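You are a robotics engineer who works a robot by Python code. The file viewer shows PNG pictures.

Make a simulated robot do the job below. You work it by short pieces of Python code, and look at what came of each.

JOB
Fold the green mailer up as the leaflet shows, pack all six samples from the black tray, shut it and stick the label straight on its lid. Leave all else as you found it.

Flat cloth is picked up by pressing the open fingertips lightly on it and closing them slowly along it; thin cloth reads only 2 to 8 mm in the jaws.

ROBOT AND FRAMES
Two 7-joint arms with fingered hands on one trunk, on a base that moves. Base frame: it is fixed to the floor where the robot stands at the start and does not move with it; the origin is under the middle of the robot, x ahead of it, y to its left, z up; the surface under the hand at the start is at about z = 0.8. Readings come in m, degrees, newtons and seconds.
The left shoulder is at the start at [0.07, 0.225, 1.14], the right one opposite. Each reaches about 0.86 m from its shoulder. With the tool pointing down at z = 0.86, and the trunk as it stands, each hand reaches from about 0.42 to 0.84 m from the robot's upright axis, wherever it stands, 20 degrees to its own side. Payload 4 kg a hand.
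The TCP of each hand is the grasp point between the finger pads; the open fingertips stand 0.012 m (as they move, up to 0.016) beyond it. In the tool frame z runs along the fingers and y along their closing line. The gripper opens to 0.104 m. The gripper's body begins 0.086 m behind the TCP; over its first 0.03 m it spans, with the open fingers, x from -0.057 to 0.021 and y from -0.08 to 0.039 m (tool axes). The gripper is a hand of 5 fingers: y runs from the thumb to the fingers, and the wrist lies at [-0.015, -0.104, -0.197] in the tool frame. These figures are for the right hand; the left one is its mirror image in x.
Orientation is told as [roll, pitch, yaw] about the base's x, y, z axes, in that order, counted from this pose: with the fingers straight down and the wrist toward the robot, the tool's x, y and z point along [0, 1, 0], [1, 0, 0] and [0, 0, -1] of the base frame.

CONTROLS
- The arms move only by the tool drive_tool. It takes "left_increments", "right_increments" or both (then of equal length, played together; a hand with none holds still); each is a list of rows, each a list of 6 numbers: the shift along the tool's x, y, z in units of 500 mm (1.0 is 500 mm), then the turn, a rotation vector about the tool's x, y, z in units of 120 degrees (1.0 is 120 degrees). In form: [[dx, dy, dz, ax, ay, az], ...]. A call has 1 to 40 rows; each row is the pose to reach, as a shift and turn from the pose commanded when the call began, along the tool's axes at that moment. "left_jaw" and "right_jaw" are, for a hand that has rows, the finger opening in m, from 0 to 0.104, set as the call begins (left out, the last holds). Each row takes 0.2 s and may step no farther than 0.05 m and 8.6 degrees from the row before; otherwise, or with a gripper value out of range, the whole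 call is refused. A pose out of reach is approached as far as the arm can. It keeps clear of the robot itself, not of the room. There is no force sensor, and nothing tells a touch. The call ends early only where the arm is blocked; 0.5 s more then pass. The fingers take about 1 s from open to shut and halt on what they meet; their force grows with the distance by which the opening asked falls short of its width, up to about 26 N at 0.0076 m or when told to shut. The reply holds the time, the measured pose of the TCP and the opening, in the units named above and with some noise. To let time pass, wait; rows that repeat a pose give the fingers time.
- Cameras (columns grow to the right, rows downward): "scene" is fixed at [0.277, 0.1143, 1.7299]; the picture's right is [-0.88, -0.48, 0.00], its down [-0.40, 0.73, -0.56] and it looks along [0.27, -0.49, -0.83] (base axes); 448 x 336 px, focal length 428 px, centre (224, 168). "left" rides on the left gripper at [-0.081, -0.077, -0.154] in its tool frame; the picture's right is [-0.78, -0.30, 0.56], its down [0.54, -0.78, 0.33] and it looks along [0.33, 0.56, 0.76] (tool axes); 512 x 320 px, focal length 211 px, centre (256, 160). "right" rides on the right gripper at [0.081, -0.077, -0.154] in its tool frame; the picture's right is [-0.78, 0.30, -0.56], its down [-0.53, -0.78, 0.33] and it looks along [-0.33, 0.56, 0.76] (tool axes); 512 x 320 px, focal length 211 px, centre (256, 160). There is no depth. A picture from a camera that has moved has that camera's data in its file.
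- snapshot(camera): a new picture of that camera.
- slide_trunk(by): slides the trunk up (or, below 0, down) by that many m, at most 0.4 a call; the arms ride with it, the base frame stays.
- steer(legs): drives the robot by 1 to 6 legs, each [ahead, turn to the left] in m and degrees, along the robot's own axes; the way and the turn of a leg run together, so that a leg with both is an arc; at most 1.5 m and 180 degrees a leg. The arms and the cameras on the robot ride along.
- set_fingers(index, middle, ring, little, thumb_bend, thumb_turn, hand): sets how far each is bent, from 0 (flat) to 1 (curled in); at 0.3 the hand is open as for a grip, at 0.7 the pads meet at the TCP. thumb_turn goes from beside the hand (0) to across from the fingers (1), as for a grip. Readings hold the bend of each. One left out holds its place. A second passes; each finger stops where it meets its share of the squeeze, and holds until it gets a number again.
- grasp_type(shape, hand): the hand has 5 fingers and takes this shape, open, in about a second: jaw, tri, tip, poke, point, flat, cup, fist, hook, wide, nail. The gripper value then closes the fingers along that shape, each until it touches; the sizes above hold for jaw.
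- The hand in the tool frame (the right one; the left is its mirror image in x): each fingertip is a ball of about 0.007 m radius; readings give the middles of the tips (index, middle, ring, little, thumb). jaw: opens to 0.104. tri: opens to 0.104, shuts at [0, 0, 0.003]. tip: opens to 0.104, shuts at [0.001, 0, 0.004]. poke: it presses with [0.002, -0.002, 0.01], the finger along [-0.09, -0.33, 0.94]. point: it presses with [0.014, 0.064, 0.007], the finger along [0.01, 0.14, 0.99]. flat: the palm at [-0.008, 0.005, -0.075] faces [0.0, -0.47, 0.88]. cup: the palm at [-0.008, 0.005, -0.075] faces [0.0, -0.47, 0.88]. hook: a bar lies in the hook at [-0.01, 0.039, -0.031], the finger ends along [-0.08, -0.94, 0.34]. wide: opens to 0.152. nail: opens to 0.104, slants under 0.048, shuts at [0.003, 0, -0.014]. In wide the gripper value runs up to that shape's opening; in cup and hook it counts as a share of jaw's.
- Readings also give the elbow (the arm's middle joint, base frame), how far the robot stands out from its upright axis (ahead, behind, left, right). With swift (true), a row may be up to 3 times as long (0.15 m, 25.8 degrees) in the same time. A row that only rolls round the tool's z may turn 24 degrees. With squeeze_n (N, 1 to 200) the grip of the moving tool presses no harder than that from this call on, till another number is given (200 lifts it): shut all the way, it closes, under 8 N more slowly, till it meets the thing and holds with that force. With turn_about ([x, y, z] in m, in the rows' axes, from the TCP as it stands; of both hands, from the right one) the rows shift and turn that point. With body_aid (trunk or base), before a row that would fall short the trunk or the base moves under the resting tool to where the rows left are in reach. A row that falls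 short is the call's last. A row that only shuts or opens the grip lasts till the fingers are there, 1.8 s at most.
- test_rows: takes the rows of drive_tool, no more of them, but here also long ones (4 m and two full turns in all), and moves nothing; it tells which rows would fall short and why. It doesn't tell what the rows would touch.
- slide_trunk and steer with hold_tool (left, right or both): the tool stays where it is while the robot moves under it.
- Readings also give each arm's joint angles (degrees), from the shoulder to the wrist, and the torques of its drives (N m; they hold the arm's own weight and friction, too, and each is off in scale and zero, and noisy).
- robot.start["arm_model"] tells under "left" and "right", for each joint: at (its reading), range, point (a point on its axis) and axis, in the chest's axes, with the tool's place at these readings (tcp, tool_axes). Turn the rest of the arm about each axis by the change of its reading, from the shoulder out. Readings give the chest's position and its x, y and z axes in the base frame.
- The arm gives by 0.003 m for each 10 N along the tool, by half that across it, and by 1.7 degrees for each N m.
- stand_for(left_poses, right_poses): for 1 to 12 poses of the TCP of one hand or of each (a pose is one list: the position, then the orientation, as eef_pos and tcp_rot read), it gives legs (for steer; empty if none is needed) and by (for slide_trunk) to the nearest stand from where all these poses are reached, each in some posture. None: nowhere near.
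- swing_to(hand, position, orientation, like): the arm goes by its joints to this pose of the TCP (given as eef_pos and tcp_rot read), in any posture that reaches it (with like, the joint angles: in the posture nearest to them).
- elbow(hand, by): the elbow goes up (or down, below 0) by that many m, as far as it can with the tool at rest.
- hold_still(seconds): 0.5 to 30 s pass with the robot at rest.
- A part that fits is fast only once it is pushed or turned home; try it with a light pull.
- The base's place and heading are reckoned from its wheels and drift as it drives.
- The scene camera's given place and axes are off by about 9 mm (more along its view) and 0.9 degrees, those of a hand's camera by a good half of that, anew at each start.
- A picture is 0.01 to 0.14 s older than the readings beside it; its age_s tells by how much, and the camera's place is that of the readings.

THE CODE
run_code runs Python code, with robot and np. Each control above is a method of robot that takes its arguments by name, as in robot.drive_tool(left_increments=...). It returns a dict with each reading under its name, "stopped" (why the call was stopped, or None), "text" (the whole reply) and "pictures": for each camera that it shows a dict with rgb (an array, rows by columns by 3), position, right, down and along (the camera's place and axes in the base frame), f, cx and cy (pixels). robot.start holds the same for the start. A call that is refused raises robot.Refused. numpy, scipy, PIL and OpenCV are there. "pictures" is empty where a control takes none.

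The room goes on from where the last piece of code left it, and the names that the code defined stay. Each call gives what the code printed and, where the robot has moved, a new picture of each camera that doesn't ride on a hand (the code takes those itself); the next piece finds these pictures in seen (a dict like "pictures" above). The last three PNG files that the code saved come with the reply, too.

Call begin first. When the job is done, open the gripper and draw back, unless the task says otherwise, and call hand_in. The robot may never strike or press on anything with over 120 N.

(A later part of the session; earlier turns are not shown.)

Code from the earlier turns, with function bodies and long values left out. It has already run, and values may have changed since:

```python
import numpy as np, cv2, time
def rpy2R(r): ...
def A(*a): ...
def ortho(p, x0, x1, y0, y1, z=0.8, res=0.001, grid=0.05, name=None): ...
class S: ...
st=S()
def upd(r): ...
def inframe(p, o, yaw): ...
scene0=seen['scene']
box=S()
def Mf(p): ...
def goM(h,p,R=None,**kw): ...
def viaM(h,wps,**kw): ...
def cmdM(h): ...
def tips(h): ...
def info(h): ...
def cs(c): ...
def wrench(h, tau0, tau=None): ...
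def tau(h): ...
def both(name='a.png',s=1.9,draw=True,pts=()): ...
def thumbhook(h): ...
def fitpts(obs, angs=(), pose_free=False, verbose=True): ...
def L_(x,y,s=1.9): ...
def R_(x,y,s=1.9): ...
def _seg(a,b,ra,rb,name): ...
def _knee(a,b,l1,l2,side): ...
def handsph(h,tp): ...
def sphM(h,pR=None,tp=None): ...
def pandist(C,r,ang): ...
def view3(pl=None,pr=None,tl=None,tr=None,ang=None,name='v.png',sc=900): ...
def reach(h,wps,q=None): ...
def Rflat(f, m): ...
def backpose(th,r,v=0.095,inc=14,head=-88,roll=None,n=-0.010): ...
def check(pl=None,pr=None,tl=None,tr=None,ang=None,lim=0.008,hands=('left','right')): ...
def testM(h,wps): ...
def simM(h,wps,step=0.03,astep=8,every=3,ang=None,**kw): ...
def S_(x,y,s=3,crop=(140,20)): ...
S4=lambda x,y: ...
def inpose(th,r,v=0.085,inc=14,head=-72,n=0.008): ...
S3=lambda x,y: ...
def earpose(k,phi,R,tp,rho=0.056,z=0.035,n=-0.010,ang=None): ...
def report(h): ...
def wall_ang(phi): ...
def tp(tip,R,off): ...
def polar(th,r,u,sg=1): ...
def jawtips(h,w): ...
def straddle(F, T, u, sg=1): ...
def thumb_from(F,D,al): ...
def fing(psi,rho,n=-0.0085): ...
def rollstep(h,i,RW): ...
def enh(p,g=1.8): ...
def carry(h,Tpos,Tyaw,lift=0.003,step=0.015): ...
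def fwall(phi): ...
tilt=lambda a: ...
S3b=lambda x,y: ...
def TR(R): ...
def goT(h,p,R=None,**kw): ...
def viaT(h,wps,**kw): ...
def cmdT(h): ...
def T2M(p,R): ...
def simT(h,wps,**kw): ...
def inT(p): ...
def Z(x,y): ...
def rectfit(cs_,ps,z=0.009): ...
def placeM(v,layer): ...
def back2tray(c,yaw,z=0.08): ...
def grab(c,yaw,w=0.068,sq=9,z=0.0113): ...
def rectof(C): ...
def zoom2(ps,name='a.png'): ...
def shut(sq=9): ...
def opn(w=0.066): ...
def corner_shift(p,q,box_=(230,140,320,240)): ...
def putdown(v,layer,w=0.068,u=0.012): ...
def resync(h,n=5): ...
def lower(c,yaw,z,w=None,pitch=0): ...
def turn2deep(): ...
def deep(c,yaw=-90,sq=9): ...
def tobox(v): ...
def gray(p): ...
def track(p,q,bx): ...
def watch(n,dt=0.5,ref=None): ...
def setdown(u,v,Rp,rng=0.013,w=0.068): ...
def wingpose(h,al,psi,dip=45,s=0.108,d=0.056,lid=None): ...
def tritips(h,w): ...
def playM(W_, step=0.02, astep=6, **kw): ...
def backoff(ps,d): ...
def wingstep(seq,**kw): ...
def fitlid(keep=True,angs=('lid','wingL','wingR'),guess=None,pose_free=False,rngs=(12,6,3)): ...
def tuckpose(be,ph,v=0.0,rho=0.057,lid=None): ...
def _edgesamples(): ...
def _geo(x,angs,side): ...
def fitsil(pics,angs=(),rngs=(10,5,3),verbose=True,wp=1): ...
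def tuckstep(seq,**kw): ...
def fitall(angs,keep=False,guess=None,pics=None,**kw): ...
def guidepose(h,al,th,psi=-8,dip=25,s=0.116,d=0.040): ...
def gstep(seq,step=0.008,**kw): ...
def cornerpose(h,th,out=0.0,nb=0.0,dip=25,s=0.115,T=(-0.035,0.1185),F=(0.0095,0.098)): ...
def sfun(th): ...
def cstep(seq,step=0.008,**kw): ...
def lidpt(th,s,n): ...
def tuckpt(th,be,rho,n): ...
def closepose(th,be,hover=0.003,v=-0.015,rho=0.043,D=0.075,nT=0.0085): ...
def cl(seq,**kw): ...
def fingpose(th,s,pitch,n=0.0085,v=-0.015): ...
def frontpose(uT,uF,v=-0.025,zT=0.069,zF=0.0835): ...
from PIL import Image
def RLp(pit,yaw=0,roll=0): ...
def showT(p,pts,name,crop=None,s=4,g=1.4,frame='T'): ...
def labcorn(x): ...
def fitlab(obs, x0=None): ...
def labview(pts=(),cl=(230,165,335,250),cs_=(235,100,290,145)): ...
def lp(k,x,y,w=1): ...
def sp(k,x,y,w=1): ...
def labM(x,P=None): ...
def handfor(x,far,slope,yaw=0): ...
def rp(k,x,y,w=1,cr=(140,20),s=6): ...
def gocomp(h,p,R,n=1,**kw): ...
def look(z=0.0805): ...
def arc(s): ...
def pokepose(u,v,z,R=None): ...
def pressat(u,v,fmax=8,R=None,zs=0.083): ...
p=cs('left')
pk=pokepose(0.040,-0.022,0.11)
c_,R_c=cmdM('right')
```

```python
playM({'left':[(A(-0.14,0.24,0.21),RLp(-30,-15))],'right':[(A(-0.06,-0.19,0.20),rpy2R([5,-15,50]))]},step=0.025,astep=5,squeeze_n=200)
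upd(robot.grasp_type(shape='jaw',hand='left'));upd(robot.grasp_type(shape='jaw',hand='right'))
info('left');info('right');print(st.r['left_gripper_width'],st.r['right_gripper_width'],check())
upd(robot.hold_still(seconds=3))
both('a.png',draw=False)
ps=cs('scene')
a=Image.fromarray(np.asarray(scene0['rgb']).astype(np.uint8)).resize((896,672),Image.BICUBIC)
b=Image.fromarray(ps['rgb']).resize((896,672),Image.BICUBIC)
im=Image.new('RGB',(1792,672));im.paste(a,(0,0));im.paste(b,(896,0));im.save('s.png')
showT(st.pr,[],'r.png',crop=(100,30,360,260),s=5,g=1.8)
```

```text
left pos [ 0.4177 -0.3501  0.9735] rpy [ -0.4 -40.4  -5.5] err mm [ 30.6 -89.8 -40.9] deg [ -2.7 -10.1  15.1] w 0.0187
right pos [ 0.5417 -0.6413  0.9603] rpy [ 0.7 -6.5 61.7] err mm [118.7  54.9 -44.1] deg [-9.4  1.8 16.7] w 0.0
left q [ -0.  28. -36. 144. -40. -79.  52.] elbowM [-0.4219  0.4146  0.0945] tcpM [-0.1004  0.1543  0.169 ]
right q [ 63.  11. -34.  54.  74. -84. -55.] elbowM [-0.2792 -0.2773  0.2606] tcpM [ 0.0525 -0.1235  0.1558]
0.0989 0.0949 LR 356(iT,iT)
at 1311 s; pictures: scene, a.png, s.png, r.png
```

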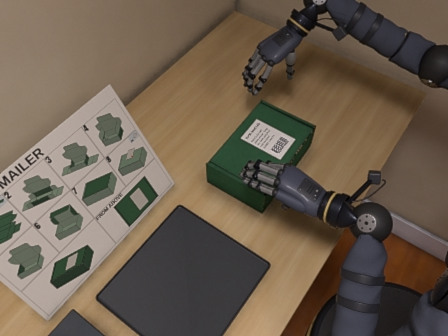

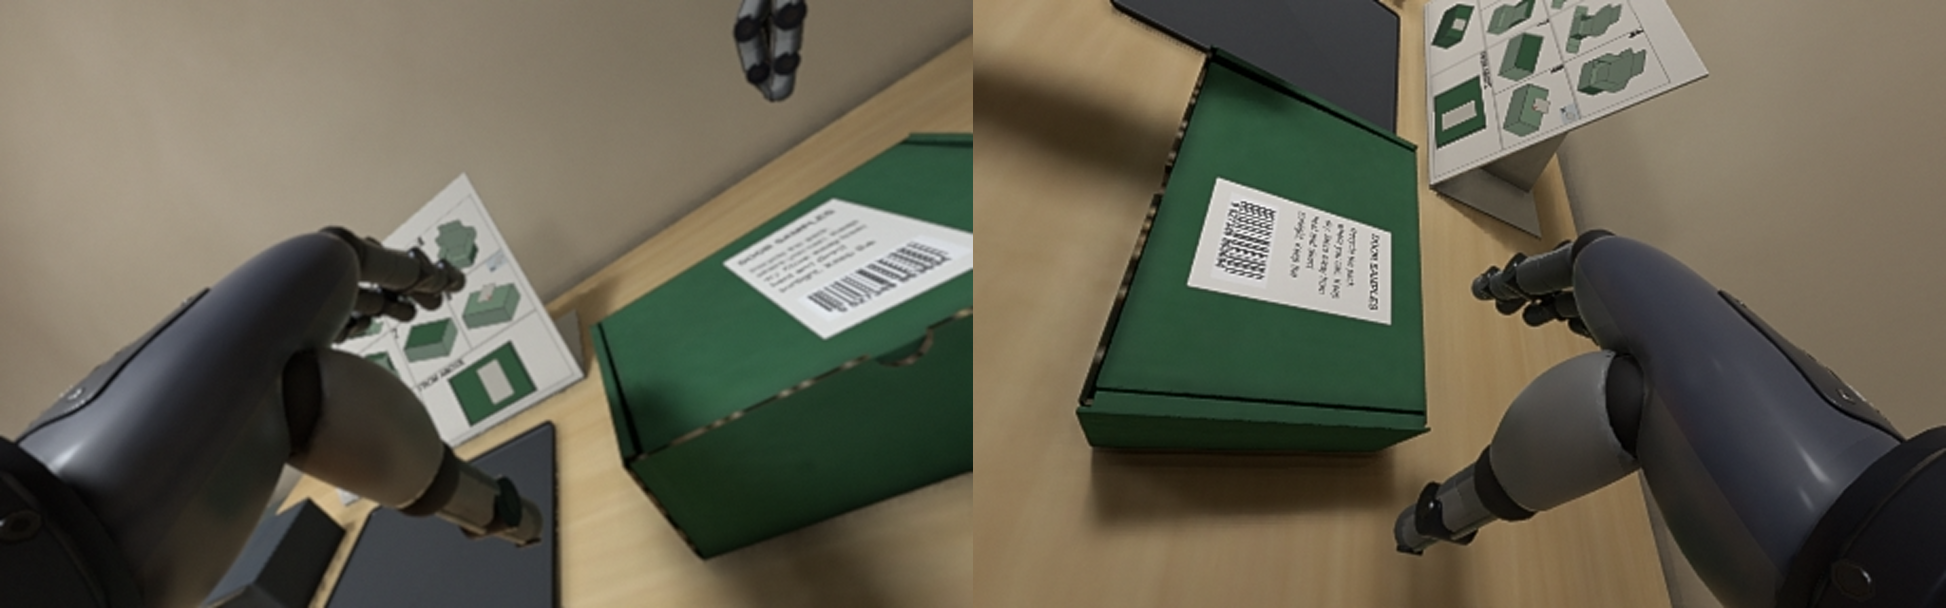

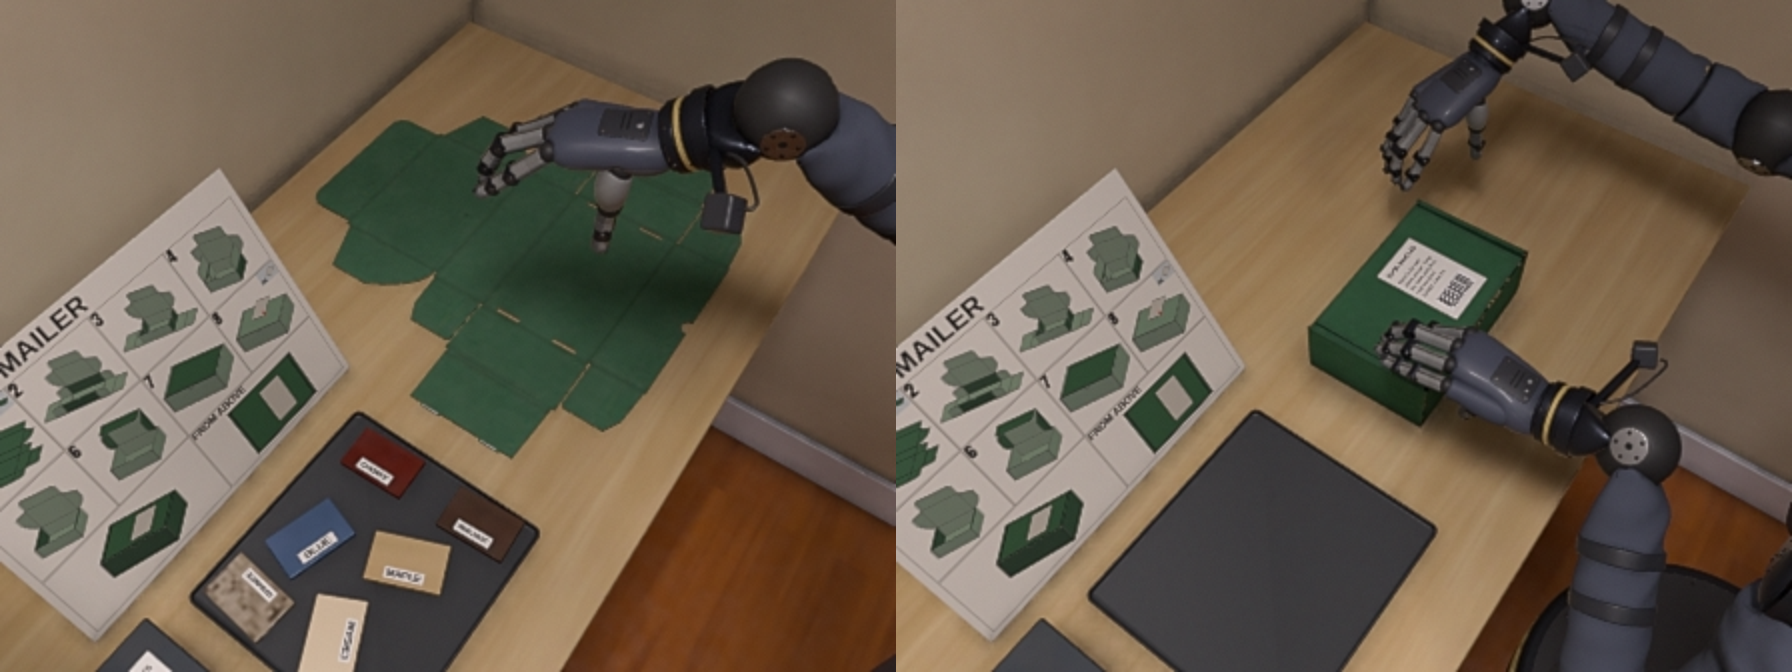

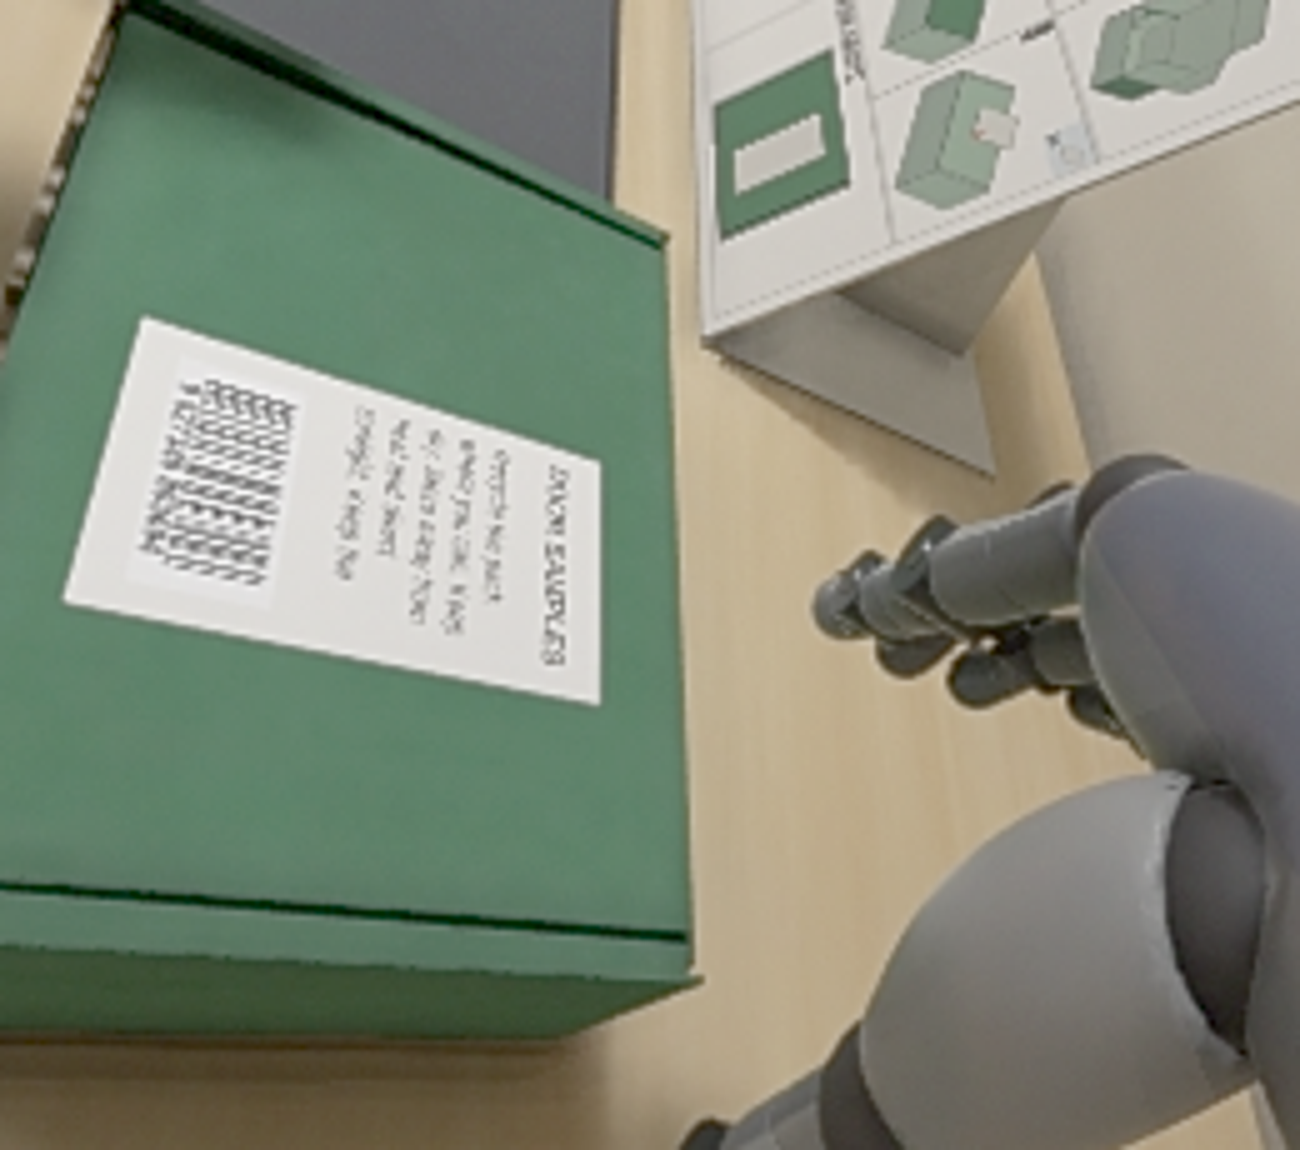

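```python
r=robot.slide_trunk(by=0.14);upd(r);print(r['stopped'])
upd(robot.hold_still(seconds=3))
info('left');info('right')
print(np.round(Mf(tips('left'))[:,2].min(),3),np.round(Mf(tips('right'))[:,2].min(),3))
both('a.png',draw=False)
q=inframe(st.pr,box.o,box.yaw)
ortho(q,-0.11,0.11,-0.15,0.15,z=0.0795,res=0.0003,grid=0.02,name='o.png')
```

```text
None
left q [  0.  28. -36. 144. -40. -79.  53.] elbowM [-0.4185  0.4165  0.2381] tcpM [-0.0996  0.1532  0.309 ]
right q [ 63.  11. -35.  54.  74. -83. -55.] elbowM [-0.2782 -0.2797  0.4034] tcpM [ 0.0514 -0.1251  0.2957]
0.269 0.287
at 1316 s; pictures: scene, a.png, o.png
```

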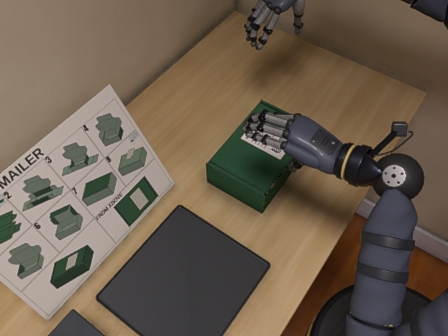

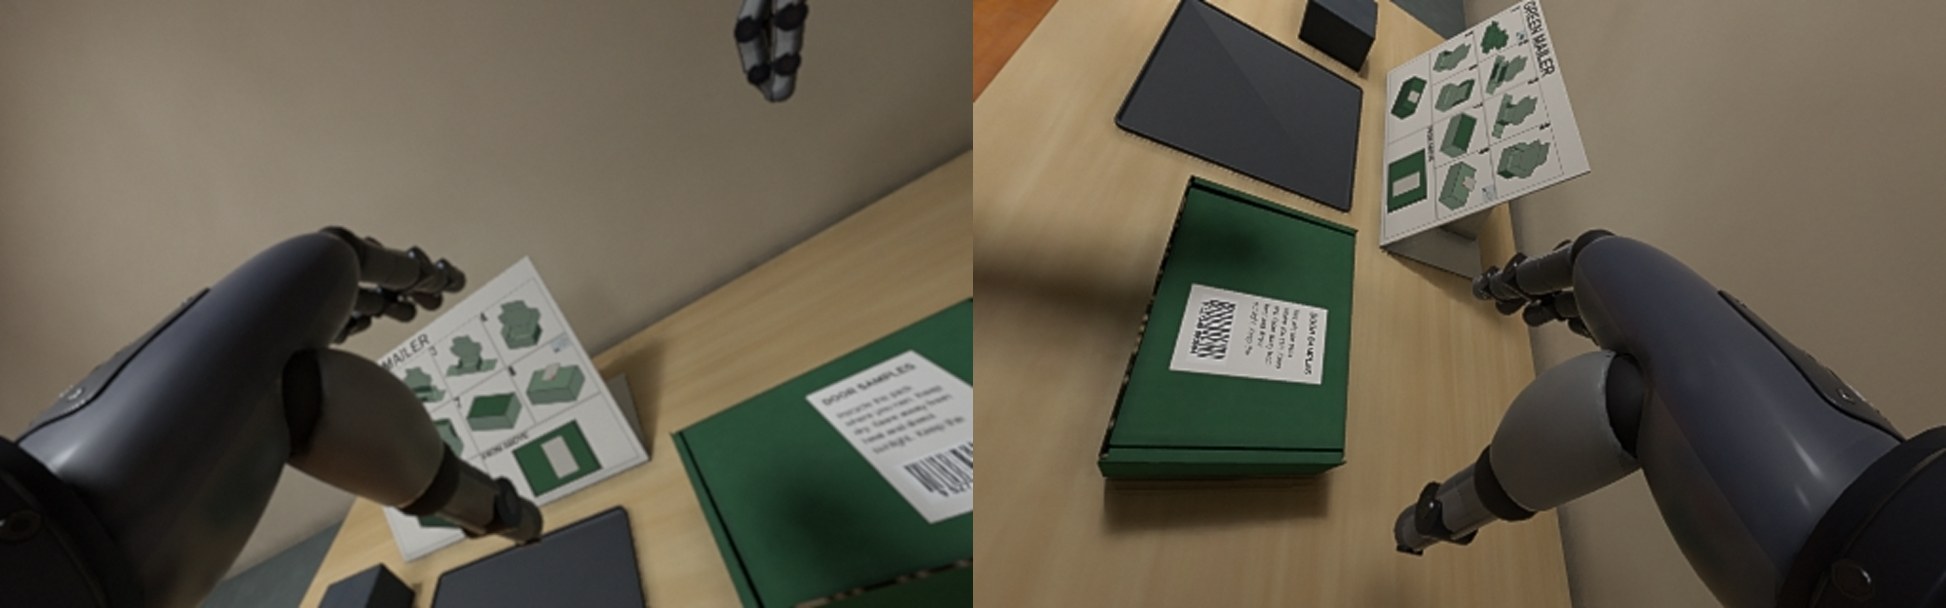

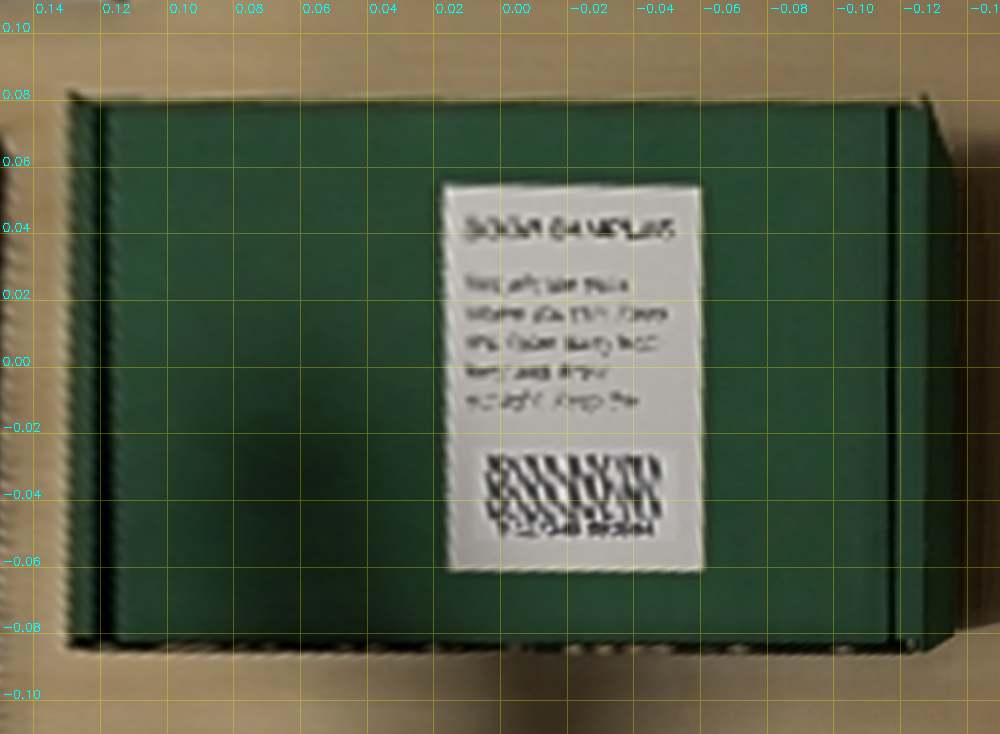

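Request:
hand_in()

```text
Handed in.
```

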